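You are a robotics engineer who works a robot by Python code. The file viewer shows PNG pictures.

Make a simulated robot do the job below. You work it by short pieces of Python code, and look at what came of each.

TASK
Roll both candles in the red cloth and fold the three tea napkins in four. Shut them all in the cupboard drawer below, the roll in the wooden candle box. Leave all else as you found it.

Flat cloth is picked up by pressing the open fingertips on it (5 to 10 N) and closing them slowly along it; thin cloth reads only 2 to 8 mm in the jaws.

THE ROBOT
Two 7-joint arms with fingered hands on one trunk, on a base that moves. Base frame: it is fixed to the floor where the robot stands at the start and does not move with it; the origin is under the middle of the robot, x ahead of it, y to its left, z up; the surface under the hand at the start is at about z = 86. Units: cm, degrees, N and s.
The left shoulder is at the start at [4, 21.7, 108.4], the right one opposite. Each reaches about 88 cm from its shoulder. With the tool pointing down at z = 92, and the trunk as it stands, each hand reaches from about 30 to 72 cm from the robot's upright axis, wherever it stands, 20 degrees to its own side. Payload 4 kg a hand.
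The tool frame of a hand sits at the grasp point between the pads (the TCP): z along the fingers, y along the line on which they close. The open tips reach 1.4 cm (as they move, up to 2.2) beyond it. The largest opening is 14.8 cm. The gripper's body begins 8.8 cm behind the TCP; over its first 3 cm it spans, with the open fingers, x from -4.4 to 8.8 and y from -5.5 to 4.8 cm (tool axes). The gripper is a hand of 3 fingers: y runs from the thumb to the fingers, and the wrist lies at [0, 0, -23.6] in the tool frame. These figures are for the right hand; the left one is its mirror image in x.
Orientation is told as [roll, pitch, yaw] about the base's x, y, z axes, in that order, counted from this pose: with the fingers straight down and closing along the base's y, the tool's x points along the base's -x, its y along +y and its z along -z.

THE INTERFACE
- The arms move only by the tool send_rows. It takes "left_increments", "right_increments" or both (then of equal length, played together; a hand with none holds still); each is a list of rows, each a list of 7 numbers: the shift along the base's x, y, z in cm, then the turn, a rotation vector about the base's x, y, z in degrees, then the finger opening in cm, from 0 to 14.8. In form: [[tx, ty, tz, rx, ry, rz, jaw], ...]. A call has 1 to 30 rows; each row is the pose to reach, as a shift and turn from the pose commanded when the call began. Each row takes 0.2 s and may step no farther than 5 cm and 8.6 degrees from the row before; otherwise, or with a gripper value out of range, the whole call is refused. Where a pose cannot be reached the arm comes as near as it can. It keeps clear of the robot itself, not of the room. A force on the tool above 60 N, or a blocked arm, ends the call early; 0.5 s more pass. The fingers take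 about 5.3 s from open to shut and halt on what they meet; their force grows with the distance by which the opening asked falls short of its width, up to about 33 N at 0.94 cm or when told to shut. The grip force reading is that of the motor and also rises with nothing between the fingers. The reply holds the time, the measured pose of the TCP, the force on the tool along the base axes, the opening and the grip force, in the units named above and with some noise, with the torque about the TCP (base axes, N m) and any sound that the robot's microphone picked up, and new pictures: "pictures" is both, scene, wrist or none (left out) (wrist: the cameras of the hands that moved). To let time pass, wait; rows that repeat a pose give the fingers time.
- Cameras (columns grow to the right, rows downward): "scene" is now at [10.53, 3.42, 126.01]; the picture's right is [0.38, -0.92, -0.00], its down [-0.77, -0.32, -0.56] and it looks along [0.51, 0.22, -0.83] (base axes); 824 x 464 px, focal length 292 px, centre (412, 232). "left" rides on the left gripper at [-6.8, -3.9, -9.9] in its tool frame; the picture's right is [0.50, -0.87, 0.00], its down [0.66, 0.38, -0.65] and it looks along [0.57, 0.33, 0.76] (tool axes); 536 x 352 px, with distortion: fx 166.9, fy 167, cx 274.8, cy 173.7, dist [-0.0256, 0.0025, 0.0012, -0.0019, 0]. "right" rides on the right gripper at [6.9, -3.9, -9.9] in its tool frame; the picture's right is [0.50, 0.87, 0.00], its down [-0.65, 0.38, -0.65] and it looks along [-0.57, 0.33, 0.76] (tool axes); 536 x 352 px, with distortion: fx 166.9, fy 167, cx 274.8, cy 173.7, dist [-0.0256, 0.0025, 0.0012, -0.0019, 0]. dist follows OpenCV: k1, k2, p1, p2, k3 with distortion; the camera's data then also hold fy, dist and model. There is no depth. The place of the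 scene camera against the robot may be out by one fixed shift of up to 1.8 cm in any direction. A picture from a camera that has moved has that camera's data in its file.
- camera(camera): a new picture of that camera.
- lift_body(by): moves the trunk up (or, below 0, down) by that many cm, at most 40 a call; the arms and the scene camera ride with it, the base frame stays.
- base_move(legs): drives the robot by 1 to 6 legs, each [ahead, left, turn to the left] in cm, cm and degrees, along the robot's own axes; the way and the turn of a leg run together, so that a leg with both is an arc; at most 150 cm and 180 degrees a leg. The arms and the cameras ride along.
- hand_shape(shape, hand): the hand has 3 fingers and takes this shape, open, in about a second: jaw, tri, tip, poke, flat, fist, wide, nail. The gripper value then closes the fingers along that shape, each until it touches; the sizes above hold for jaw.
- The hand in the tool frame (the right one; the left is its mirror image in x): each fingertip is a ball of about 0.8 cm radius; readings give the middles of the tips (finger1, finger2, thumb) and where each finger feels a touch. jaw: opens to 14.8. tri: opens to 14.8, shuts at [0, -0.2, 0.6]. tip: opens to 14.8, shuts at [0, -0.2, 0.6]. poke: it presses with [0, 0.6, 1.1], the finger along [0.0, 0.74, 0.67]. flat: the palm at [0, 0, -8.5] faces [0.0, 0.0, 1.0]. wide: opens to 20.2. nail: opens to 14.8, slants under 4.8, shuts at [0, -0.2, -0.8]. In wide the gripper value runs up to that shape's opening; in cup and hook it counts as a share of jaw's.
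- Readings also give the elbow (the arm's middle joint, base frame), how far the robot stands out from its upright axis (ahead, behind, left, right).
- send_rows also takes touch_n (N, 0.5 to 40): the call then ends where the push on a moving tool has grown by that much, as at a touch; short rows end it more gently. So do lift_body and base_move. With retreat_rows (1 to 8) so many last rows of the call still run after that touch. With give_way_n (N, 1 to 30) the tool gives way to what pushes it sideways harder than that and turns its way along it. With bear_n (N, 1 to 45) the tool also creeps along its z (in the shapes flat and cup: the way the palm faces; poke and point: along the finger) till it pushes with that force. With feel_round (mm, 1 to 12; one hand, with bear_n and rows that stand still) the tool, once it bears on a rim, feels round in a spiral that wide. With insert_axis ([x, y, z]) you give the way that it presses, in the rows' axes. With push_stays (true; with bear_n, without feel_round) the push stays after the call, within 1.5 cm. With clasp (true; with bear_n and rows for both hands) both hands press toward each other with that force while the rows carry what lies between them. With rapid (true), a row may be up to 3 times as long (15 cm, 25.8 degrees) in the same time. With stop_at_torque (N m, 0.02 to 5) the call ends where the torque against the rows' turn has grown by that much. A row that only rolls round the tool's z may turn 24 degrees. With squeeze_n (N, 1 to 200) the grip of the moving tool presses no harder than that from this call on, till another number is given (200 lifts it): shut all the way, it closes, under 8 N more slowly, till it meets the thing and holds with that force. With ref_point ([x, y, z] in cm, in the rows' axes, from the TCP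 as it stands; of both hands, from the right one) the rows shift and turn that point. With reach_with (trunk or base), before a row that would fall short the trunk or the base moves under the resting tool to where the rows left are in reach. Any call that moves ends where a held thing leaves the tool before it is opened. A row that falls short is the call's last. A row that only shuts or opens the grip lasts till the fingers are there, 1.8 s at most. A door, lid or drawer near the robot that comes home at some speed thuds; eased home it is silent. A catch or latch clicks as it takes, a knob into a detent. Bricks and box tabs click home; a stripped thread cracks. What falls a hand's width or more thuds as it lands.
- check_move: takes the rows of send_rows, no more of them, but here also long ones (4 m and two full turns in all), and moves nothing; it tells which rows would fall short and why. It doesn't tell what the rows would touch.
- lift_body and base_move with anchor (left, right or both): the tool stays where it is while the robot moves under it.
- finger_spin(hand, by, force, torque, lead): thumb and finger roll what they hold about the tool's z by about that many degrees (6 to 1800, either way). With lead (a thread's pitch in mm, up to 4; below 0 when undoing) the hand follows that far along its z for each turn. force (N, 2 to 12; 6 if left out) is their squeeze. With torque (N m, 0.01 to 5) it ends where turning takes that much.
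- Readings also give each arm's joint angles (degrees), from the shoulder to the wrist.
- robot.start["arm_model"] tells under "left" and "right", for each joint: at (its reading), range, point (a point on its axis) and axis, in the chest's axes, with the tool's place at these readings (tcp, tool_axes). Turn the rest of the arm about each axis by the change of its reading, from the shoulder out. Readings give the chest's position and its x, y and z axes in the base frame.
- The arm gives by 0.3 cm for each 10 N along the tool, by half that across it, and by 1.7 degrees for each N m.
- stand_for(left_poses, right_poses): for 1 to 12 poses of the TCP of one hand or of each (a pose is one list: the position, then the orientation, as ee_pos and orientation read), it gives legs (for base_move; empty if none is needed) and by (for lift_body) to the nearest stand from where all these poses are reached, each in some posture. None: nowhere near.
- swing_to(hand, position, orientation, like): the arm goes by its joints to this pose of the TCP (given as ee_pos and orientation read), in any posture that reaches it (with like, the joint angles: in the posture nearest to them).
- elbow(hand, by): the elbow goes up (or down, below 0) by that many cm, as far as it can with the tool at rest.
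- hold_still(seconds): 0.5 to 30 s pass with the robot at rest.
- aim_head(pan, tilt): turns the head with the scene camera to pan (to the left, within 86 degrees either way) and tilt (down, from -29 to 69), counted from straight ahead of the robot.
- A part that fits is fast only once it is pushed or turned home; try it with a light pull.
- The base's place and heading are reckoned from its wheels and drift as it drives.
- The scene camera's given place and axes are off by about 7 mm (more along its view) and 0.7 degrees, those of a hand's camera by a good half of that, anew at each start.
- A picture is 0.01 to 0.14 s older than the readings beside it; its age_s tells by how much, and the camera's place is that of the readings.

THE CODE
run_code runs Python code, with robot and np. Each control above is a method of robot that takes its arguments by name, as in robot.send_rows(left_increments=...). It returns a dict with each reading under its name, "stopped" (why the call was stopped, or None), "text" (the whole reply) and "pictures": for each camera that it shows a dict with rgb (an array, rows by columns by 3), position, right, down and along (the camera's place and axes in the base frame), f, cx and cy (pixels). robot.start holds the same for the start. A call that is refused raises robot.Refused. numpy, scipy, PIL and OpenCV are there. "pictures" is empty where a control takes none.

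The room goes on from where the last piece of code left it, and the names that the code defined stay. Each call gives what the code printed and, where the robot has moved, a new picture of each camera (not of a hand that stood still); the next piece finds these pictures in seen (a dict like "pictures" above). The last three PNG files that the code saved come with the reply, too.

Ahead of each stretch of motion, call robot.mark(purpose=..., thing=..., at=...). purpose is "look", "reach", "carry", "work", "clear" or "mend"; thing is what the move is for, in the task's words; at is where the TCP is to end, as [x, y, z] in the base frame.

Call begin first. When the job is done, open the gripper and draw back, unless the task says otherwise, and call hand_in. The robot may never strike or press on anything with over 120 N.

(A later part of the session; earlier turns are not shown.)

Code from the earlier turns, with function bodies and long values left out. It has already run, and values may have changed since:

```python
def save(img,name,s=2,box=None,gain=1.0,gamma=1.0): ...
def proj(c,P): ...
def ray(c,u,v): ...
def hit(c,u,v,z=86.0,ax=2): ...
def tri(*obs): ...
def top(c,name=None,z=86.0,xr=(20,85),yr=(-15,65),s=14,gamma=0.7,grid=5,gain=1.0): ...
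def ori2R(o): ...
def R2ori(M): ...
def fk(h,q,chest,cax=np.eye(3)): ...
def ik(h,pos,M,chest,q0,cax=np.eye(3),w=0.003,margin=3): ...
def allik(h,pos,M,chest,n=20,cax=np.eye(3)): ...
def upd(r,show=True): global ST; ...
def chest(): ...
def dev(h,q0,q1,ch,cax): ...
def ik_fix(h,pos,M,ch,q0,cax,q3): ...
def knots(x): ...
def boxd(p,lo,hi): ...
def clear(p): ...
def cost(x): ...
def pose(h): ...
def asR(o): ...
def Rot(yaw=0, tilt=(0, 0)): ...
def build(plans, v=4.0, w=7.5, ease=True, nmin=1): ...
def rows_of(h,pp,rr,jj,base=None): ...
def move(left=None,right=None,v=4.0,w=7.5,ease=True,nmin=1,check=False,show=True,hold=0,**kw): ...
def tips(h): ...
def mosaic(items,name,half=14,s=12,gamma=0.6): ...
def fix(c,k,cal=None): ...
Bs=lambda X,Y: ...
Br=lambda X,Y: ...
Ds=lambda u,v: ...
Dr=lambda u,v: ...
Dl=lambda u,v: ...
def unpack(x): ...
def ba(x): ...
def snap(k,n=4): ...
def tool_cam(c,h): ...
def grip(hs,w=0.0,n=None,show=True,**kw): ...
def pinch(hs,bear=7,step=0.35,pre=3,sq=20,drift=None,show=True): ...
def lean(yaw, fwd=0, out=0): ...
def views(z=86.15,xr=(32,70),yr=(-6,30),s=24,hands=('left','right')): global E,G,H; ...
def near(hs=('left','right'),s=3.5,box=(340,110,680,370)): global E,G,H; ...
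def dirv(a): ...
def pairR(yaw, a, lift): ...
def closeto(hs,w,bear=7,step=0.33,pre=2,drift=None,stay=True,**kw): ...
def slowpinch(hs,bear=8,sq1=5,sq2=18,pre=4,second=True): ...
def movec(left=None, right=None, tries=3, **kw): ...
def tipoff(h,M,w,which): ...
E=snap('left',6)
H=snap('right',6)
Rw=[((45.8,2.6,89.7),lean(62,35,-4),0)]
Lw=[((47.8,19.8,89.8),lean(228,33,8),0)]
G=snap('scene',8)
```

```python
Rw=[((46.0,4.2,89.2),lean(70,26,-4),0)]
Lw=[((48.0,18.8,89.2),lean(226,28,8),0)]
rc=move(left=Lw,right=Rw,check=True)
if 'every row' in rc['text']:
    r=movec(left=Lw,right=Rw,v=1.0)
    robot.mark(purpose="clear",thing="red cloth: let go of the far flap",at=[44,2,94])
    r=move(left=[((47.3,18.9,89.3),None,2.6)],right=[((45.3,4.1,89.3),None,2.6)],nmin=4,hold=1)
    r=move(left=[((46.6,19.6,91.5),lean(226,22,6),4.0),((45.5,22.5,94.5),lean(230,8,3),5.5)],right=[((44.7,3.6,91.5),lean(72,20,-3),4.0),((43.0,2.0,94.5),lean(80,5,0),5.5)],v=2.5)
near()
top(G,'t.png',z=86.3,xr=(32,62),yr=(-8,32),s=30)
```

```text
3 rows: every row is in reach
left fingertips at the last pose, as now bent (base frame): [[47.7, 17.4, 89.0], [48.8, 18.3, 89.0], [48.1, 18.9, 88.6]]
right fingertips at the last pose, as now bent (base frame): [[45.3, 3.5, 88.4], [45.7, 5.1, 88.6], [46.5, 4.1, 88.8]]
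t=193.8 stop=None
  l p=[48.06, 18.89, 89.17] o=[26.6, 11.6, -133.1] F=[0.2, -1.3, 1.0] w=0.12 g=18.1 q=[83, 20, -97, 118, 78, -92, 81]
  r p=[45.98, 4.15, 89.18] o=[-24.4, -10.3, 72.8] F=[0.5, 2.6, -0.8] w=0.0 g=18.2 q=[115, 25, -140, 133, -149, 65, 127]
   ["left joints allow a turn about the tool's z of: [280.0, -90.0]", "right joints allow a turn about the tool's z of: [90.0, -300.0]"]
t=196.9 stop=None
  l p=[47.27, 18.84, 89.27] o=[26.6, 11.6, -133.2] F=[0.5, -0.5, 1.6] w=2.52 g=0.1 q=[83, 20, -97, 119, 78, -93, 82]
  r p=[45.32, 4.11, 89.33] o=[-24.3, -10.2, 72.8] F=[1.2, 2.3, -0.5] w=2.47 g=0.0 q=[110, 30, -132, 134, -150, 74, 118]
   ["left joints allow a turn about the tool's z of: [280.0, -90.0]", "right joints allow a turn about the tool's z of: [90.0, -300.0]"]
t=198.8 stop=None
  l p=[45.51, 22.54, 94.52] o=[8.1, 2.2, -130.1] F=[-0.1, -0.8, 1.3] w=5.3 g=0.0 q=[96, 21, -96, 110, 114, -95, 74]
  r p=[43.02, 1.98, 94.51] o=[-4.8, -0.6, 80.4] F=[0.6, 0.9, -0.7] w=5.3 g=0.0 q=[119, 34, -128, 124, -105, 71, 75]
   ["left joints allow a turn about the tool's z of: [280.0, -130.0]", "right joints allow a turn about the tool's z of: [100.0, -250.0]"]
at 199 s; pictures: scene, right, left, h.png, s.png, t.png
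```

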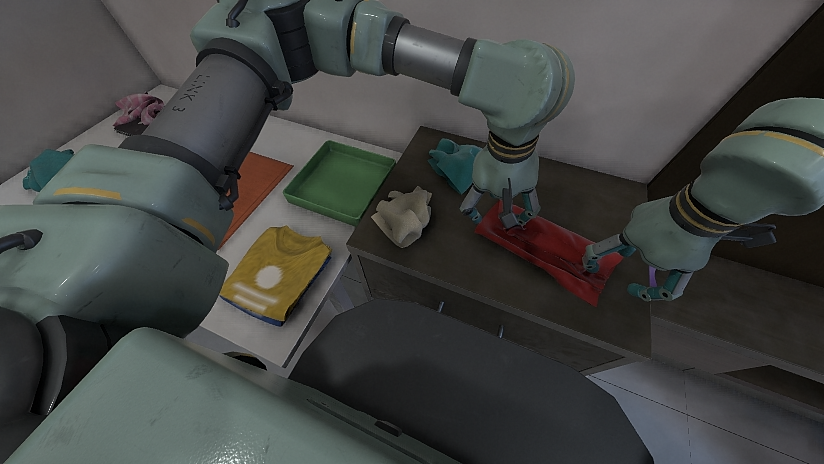

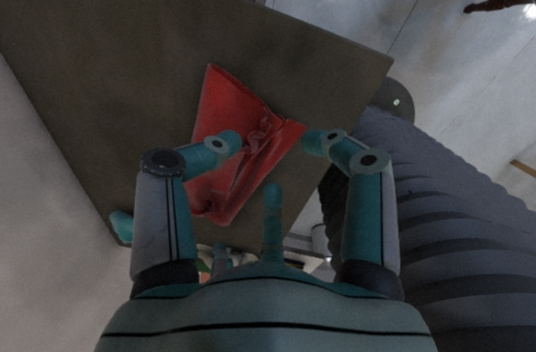

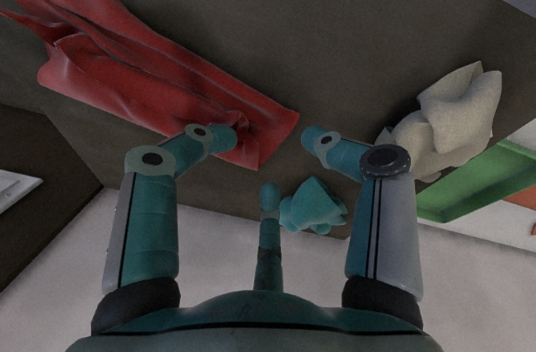

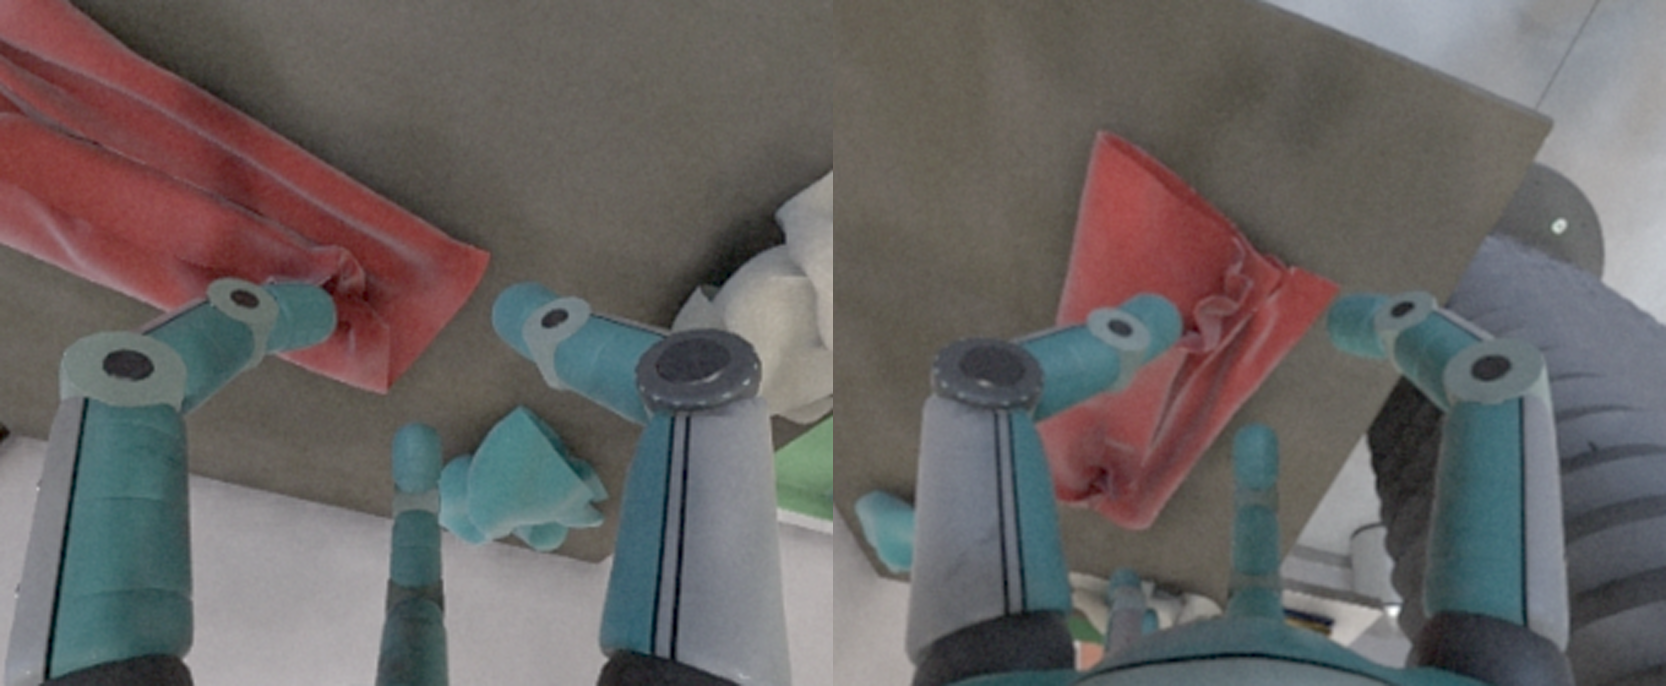

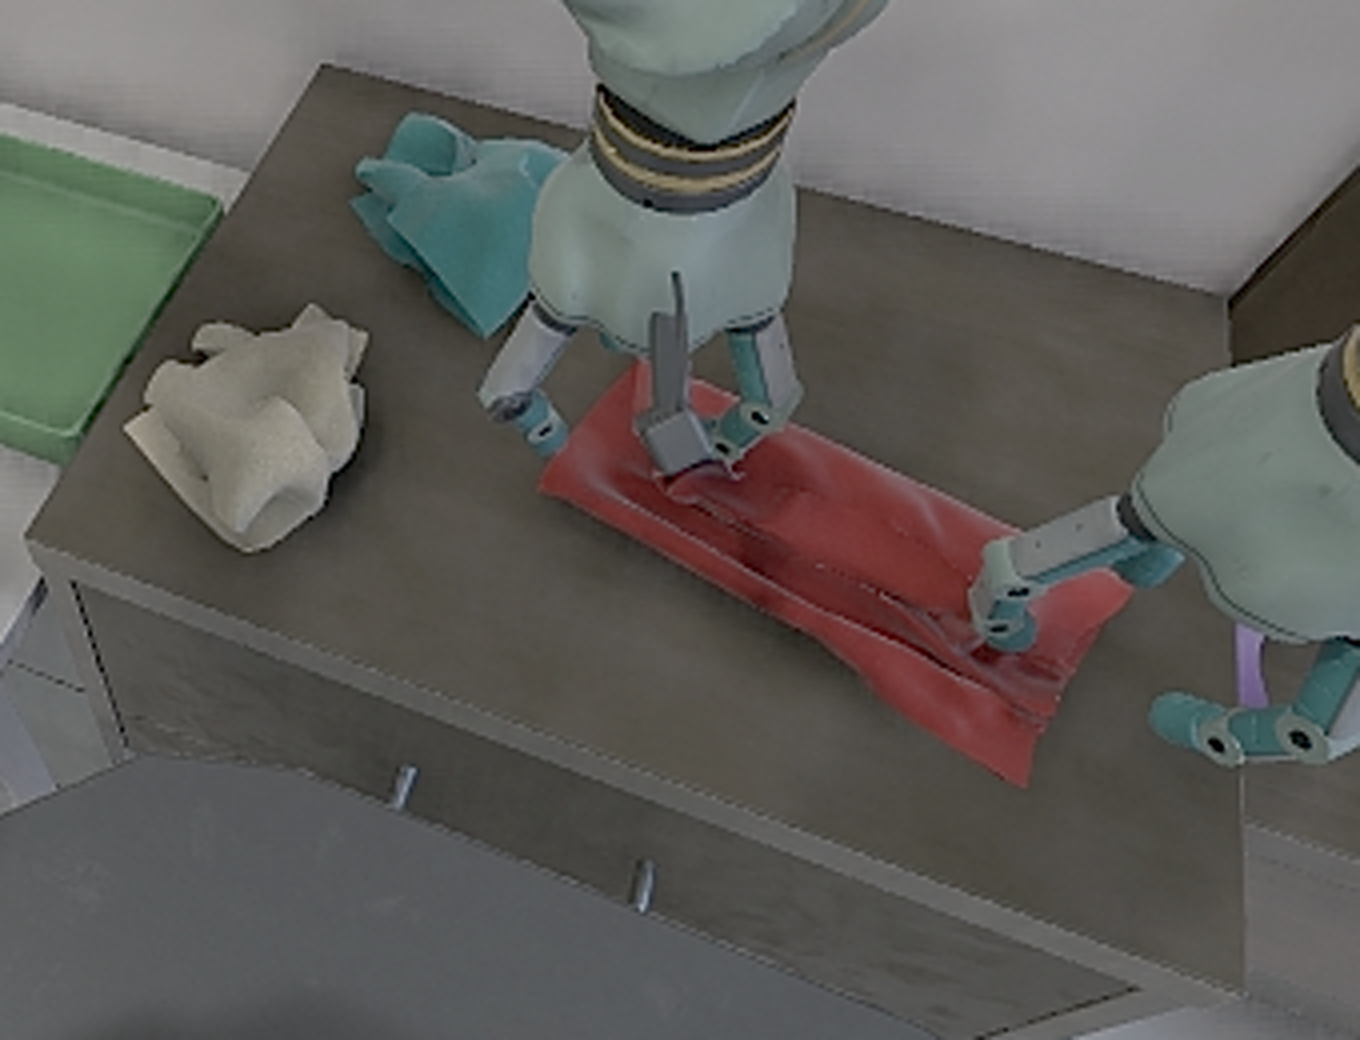

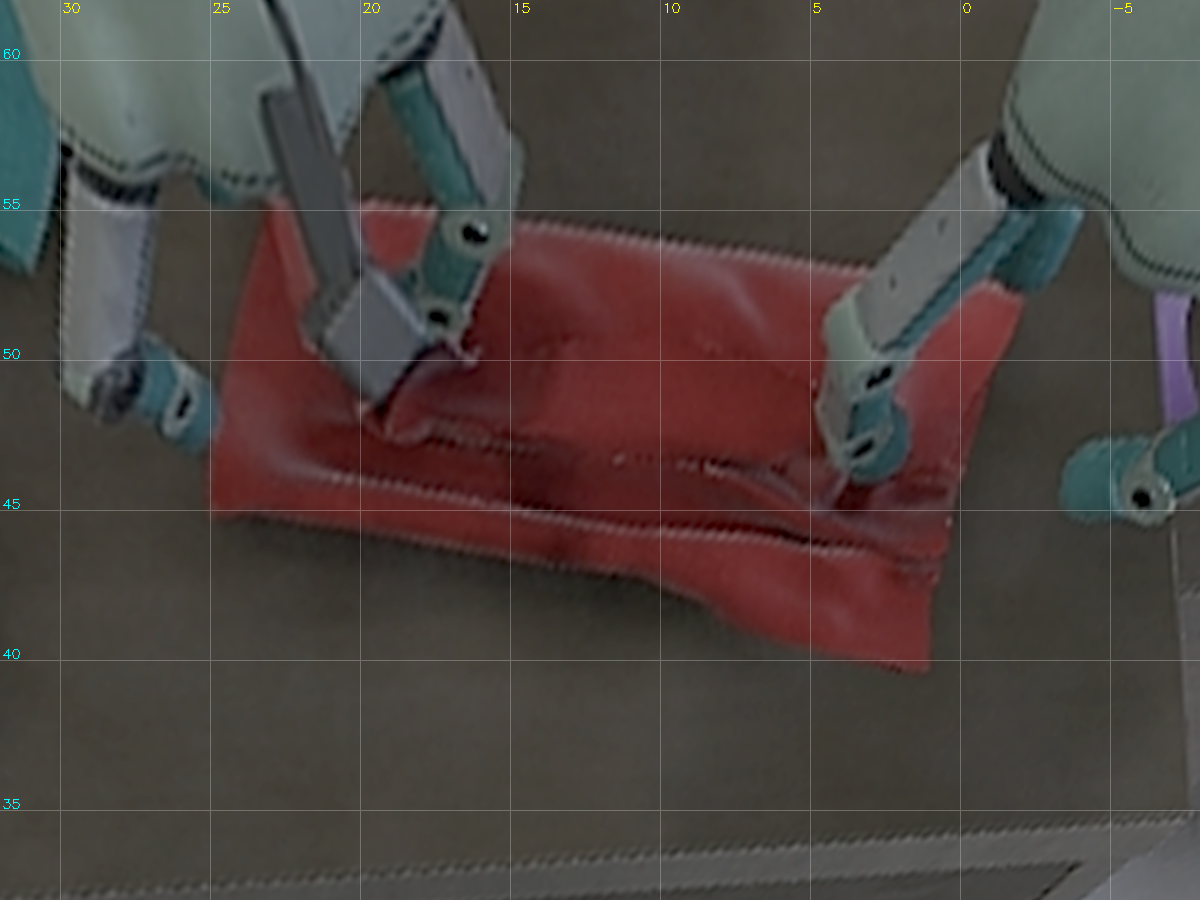

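```python
E=snap('left',8); H=snap('right',8)
save(E,'e.png',5,box=(0,0,320,185),gamma=0.5)
save(H,'r.png',8,box=(170,50,330,235),gamma=0.5)
```

```text
at 199 s; pictures: e.png, r.png
```

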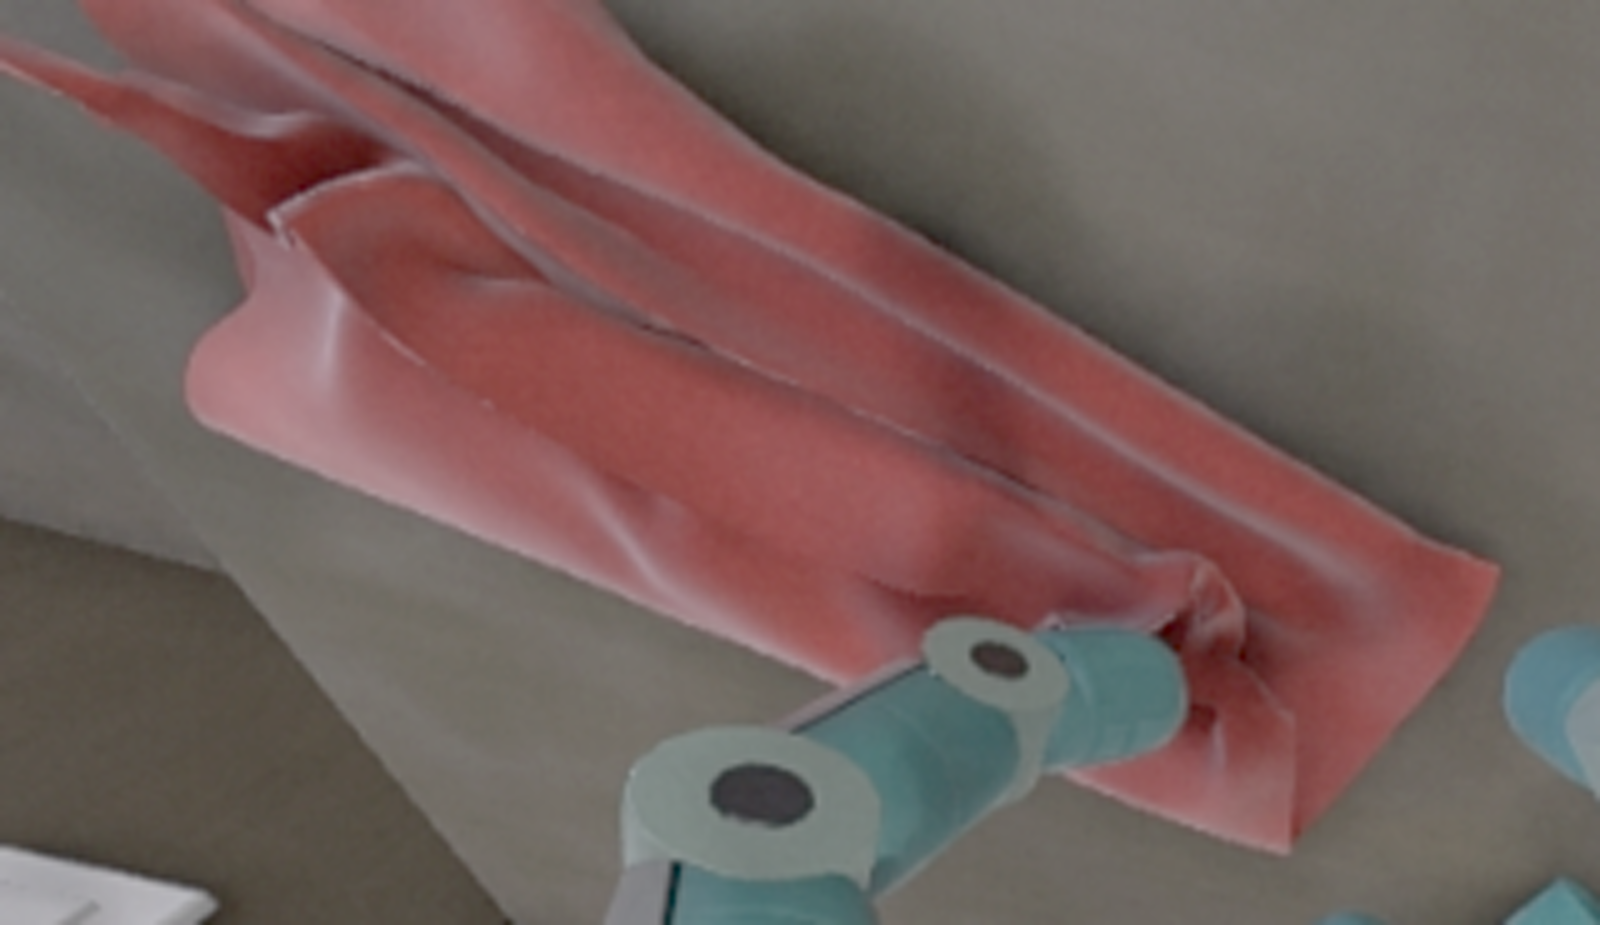

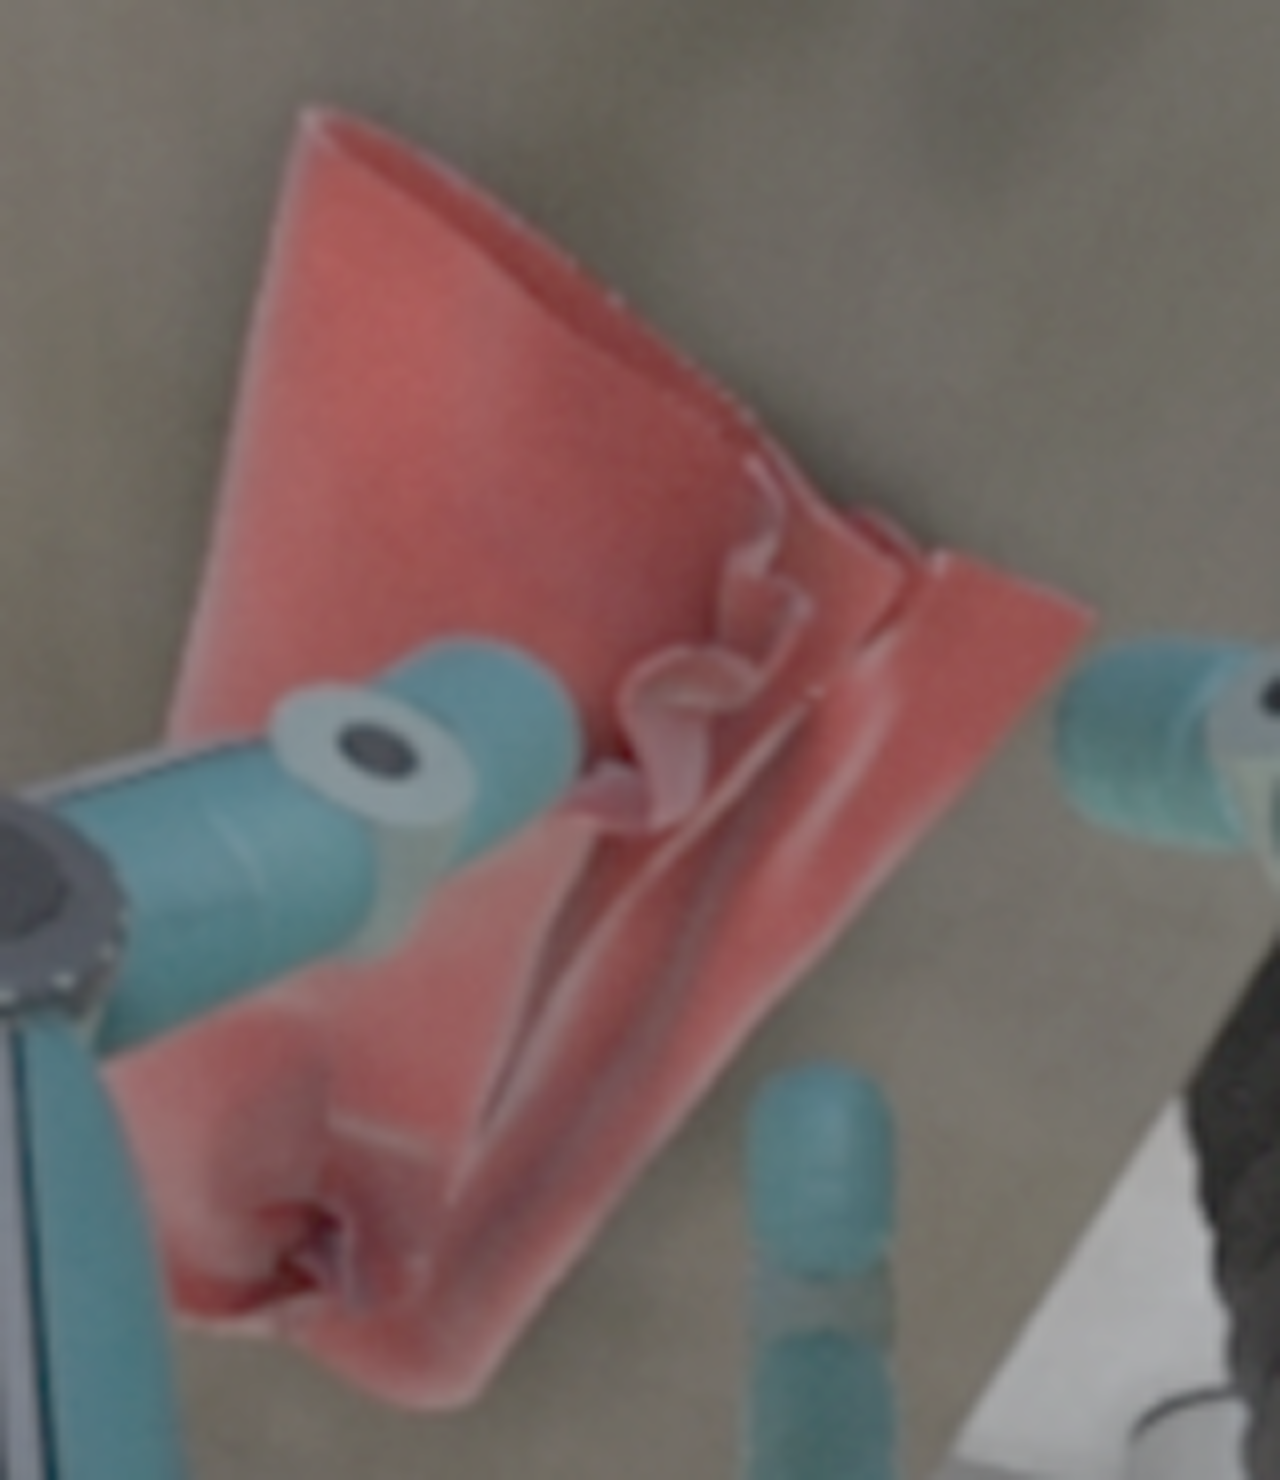

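```python
Ub=dirv(-7.3)
robot.mark(purpose="reach",thing="the candles in the red cloth",at=[51.6,11.5,88.5])
Lw=[((49.5,15.5,94.0),lean(250,3,0),7.6),((51.6,11.5,91.5),lean(262.7,0,0),8.6),((51.6,11.5,88.55),lean(262.7,0,0),8.6)]
Rw=[((42.0,-2.0,94.8),lean(100,0,0),5.8),((41.5,-4.5,95),lean(120,0,0),6.2),((41.5,-4.8,95),lean(130,0,0),6.4)]
rc=move(left=Lw,right=Rw,check=True)
if 'every row' in rc['text']:
    r=move(left=Lw,right=Rw,v=2.5)
    near()
    print(tips('left'))
```

```text
9 rows: every row is in reach
left fingertips at the last pose, as now bent (base frame): [[53.0, 8.3, 87.9], [53.8, 14.2, 88.0], [48.1, 11.9, 87.9]]
right fingertips at the last pose, as now bent (base frame): [[42.0, -8.3, 94.4], [38.2, -3.6, 94.4], [44.2, -2.6, 94.4]]
t=201.2 stop=None
  l p=[51.6, 11.45, 88.53] o=[0.2, 0.4, -97.4] F=[0.8, -0.7, 0.3] w=8.52 g=0.0 q=[91, -3, -103, 70, 123, -93, 89]
  r p=[41.46, -4.86, 94.97] o=[0.0, 0.1, 129.7] F=[-0.2, 0.0, -0.2] w=6.14 g=0.1 q=[118, 48, -126, 124, -105, 80, 10]
   ["left joints allow a turn about the tool's z of: [290.0, -110.0]", "right joints allow a turn about the tool's z of: [170.0, -180.0]"]
[[53.43  6.82 87.9 ]
 [54.65 15.49 87.99]
 [46.54 12.14 87.92]]
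at 201 s; pictures: scene, right, left, h.png, s.png
```

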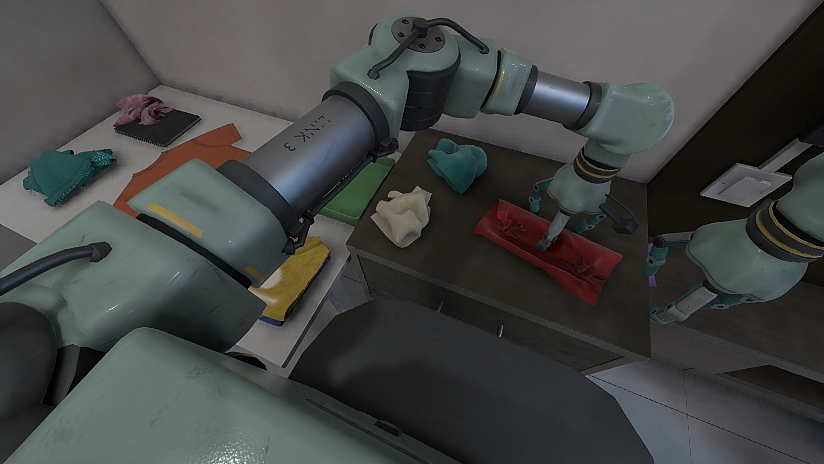

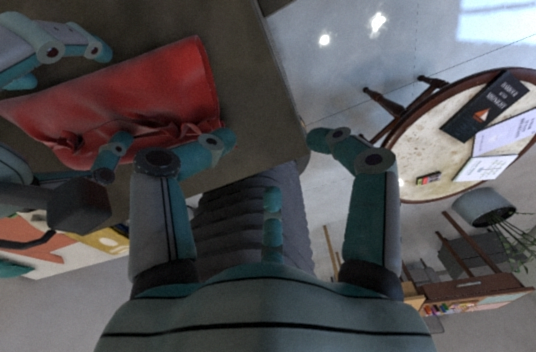

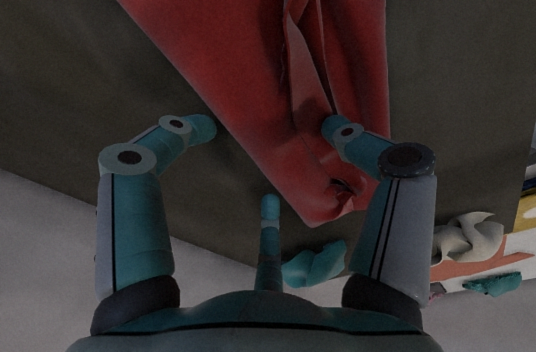

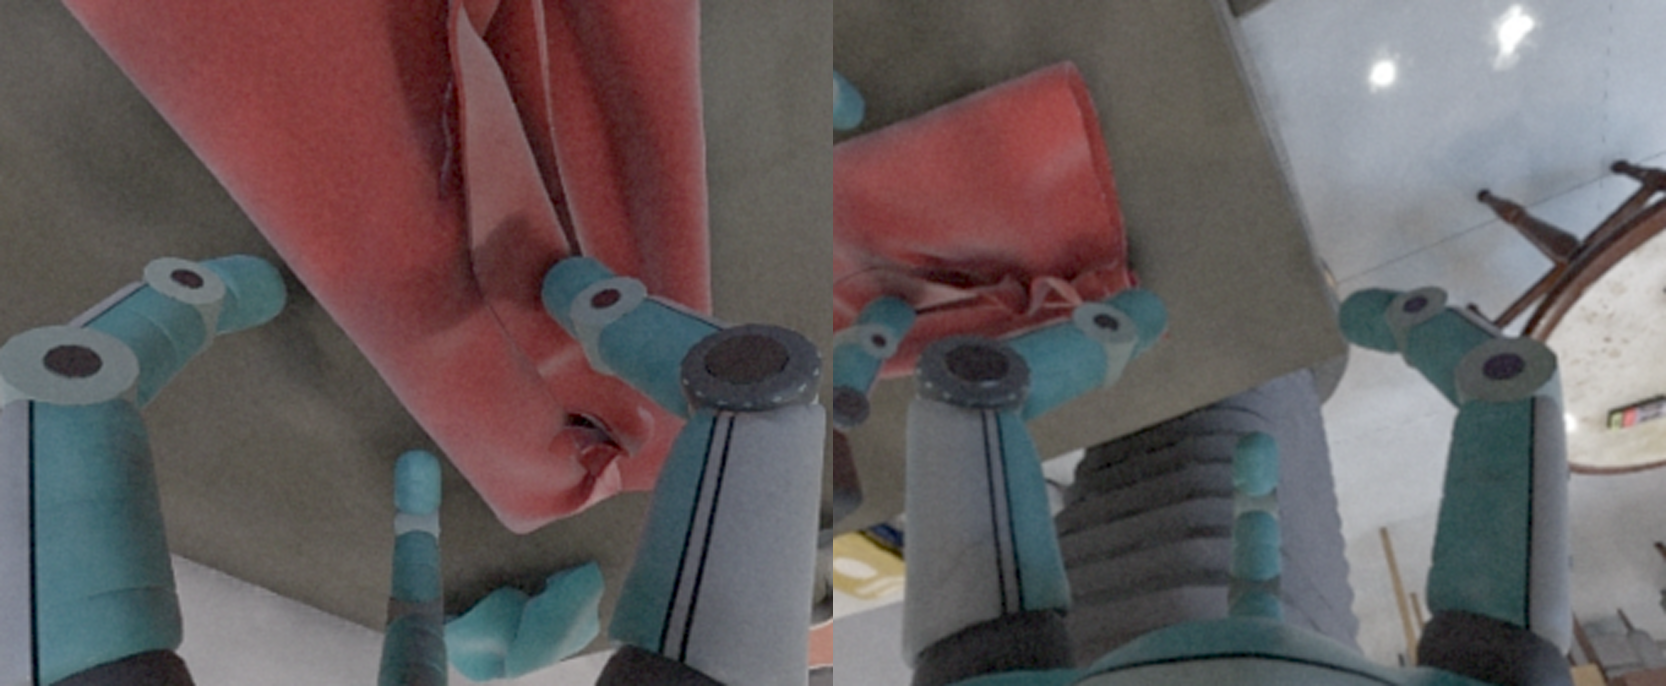

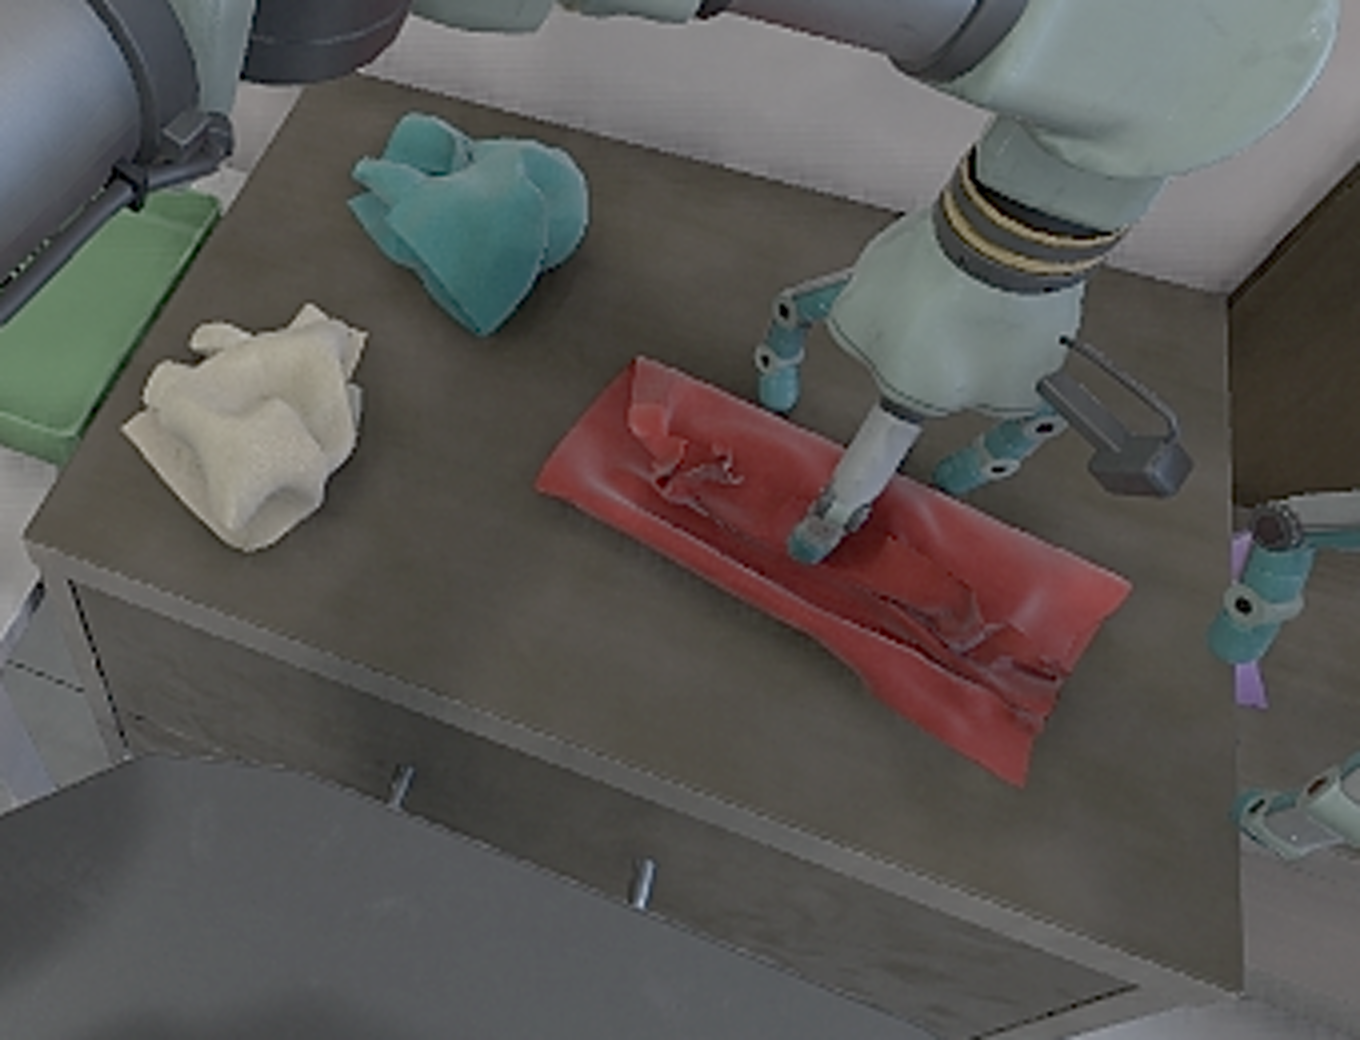

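```python
robot.mark(purpose="work",thing="slide the candles in the red cloth back to straighten the near flap",at=[59.5,10.5,88.5])
r=grip('left',5.0,n=1,squeeze_n=4)
print(tips('left'),r.get('left_touch'))
near()
```

```text
t=202.7 stop=None
  l p=[51.58, 11.46, 88.68] o=[0.2, 0.4, -97.5] F=[-0.2, -0.6, 3.6] w=5.52 g=3.9 q=[91, -3, -103, 70, 123, -93, 89]
  r p=[41.45, -4.85, 94.98] o=[0.0, 0.1, 129.6] F=[0.0, 0.0, -0.3] w=6.14 g=0.0 q=[118, 48, -126, 124, -105, 80, 10]
[[52.96  8.44 88.2 ]
 [53.76 13.92 88.32]
 [47.89 11.98 88.12]] None
at 203 s; pictures: scene, left, h.png, s.png
```

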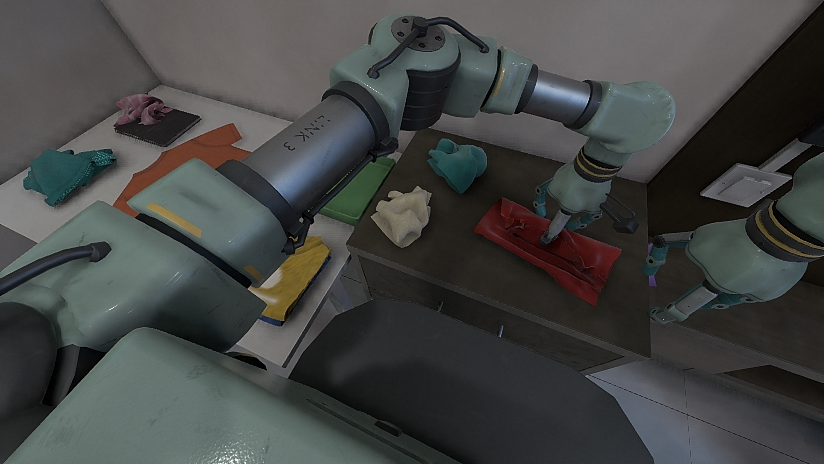

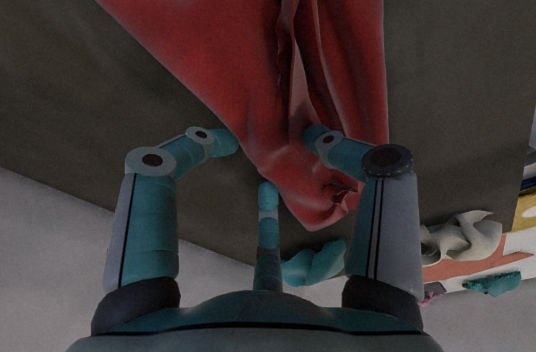

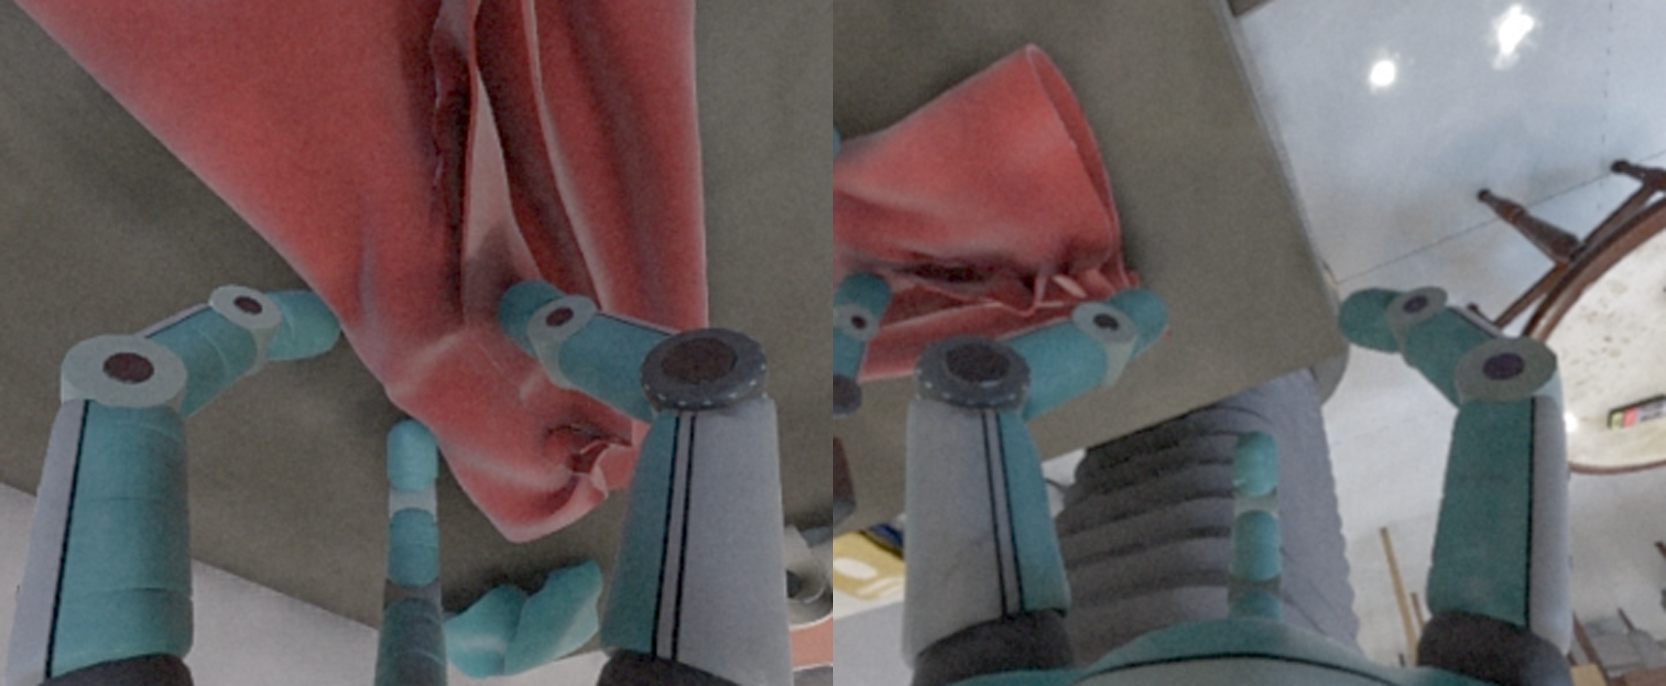

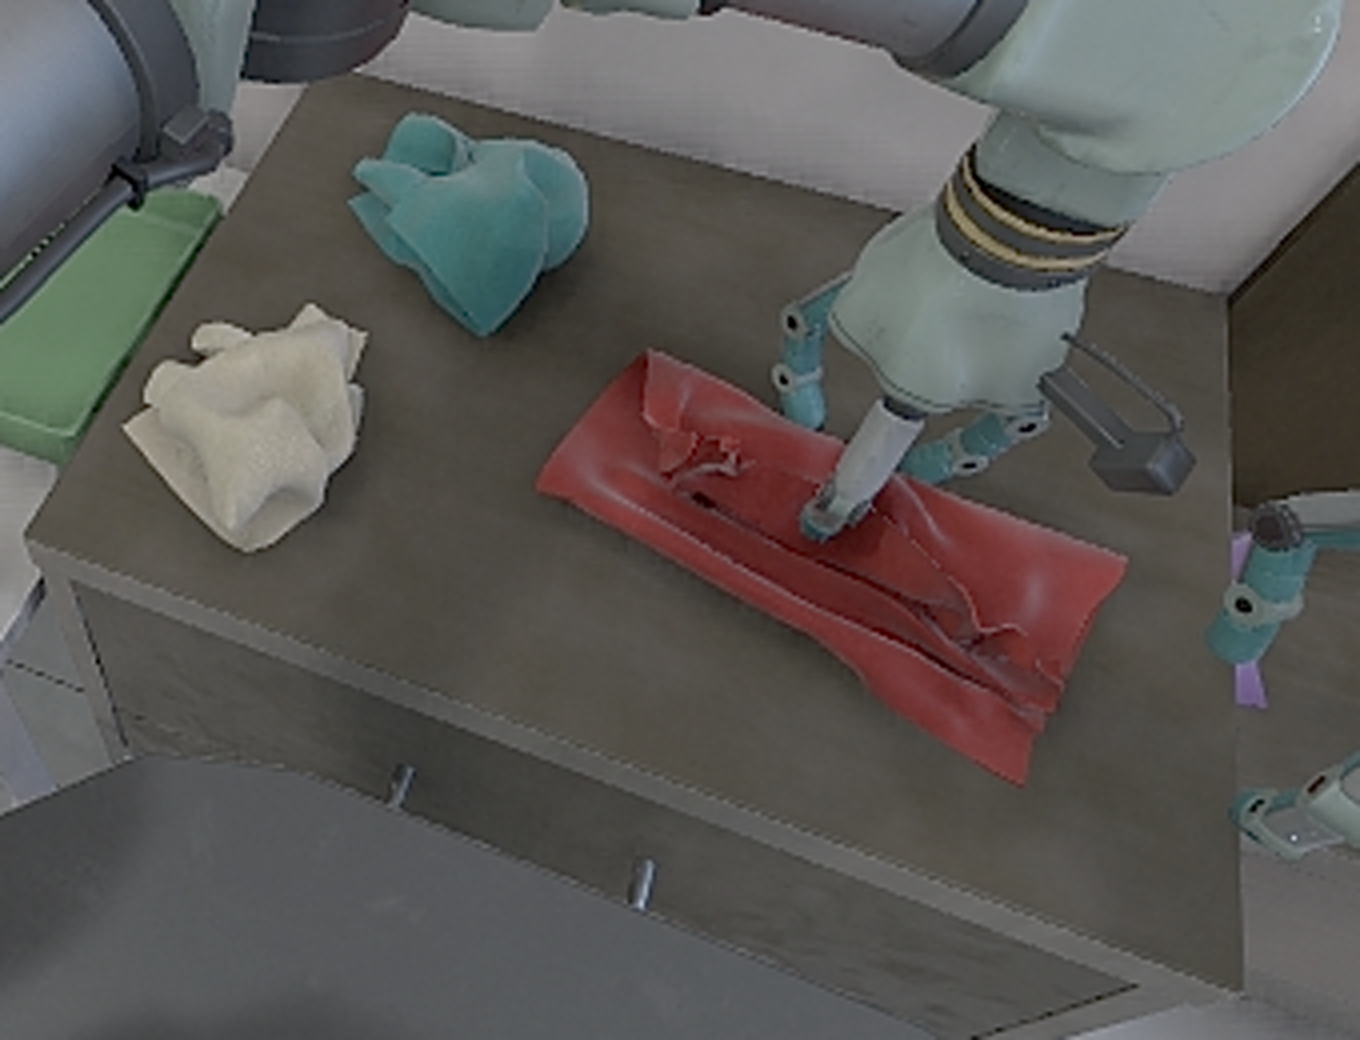

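```python
p0=pose('left')[0]
P1=p0+7.5*Ub+np.array([0,0,0.08])
rc=move(left=[(P1,lean(262.7,0,0),None)],check=True)
print(P1)
rc=move(left=[(P1,lean(262.7,0,4),None)],check=True)
rc=move(left=[(P1+np.array([0,2.0,0]),lean(262.7,0,0),None)],check=True)
```

```text
4 rows: every row is in reach
left fingertips at the last pose, as now bent (base frame): [[60.5, 7.5, 88.1], [61.2, 13.1, 88.1], [55.4, 11.0, 88.0]]
[59.01920832 10.50701544 88.76      ]
4 rows: every row is in reach
left fingertips at the last pose, as now bent (base frame): [[60.5, 7.5, 88.3], [61.2, 13.0, 87.9], [55.4, 10.9, 88.0]]
4 rows: every row is in reach
left fingertips at the last pose, as now bent (base frame): [[60.5, 9.5, 88.1], [61.2, 15.1, 88.1], [55.4, 13.0, 88.0]]
at 203 s; pictures: scene
```

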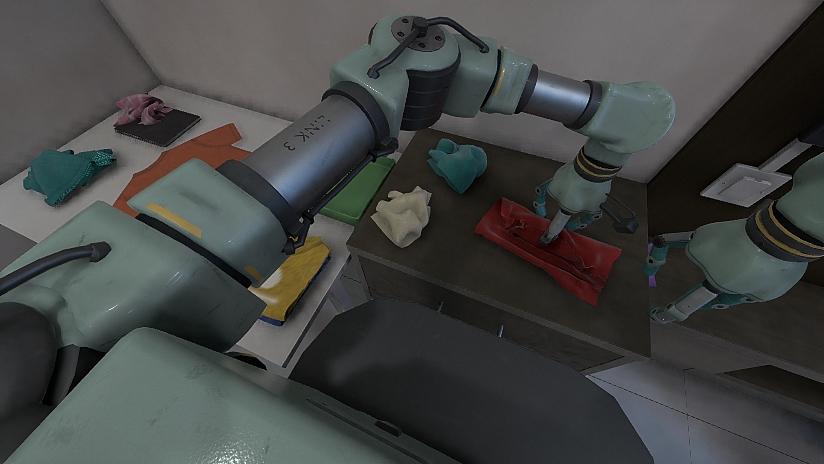

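```python
r=move(left=[((59.0,11.3,88.76),lean(263.5,0,0),None)],v=1.0)
near()
top(G,'t.png',z=86.3,xr=(34,68),yr=(-8,32),s=30)
```

```text
t=205.2 stop=None
  l p=[58.98, 11.2, 88.81] o=[-0.2, -0.3, -96.6] F=[-1.0, -0.8, 3.9] w=5.38 g=4.0 q=[87, -13, -99, 37, 126, -99, 70]
  r p=[41.45, -4.85, 94.98] o=[0.0, 0.1, 129.6] F=[0.0, 0.3, -0.4] w=6.14 g=0.1 q=[118, 47, -126, 124, -105, 80, 10]
   ["left joints allow a turn about the tool's z of: [240.0, -110.0]"]
at 208 s; pictures: scene, left, h.png, s.png, t.png
```

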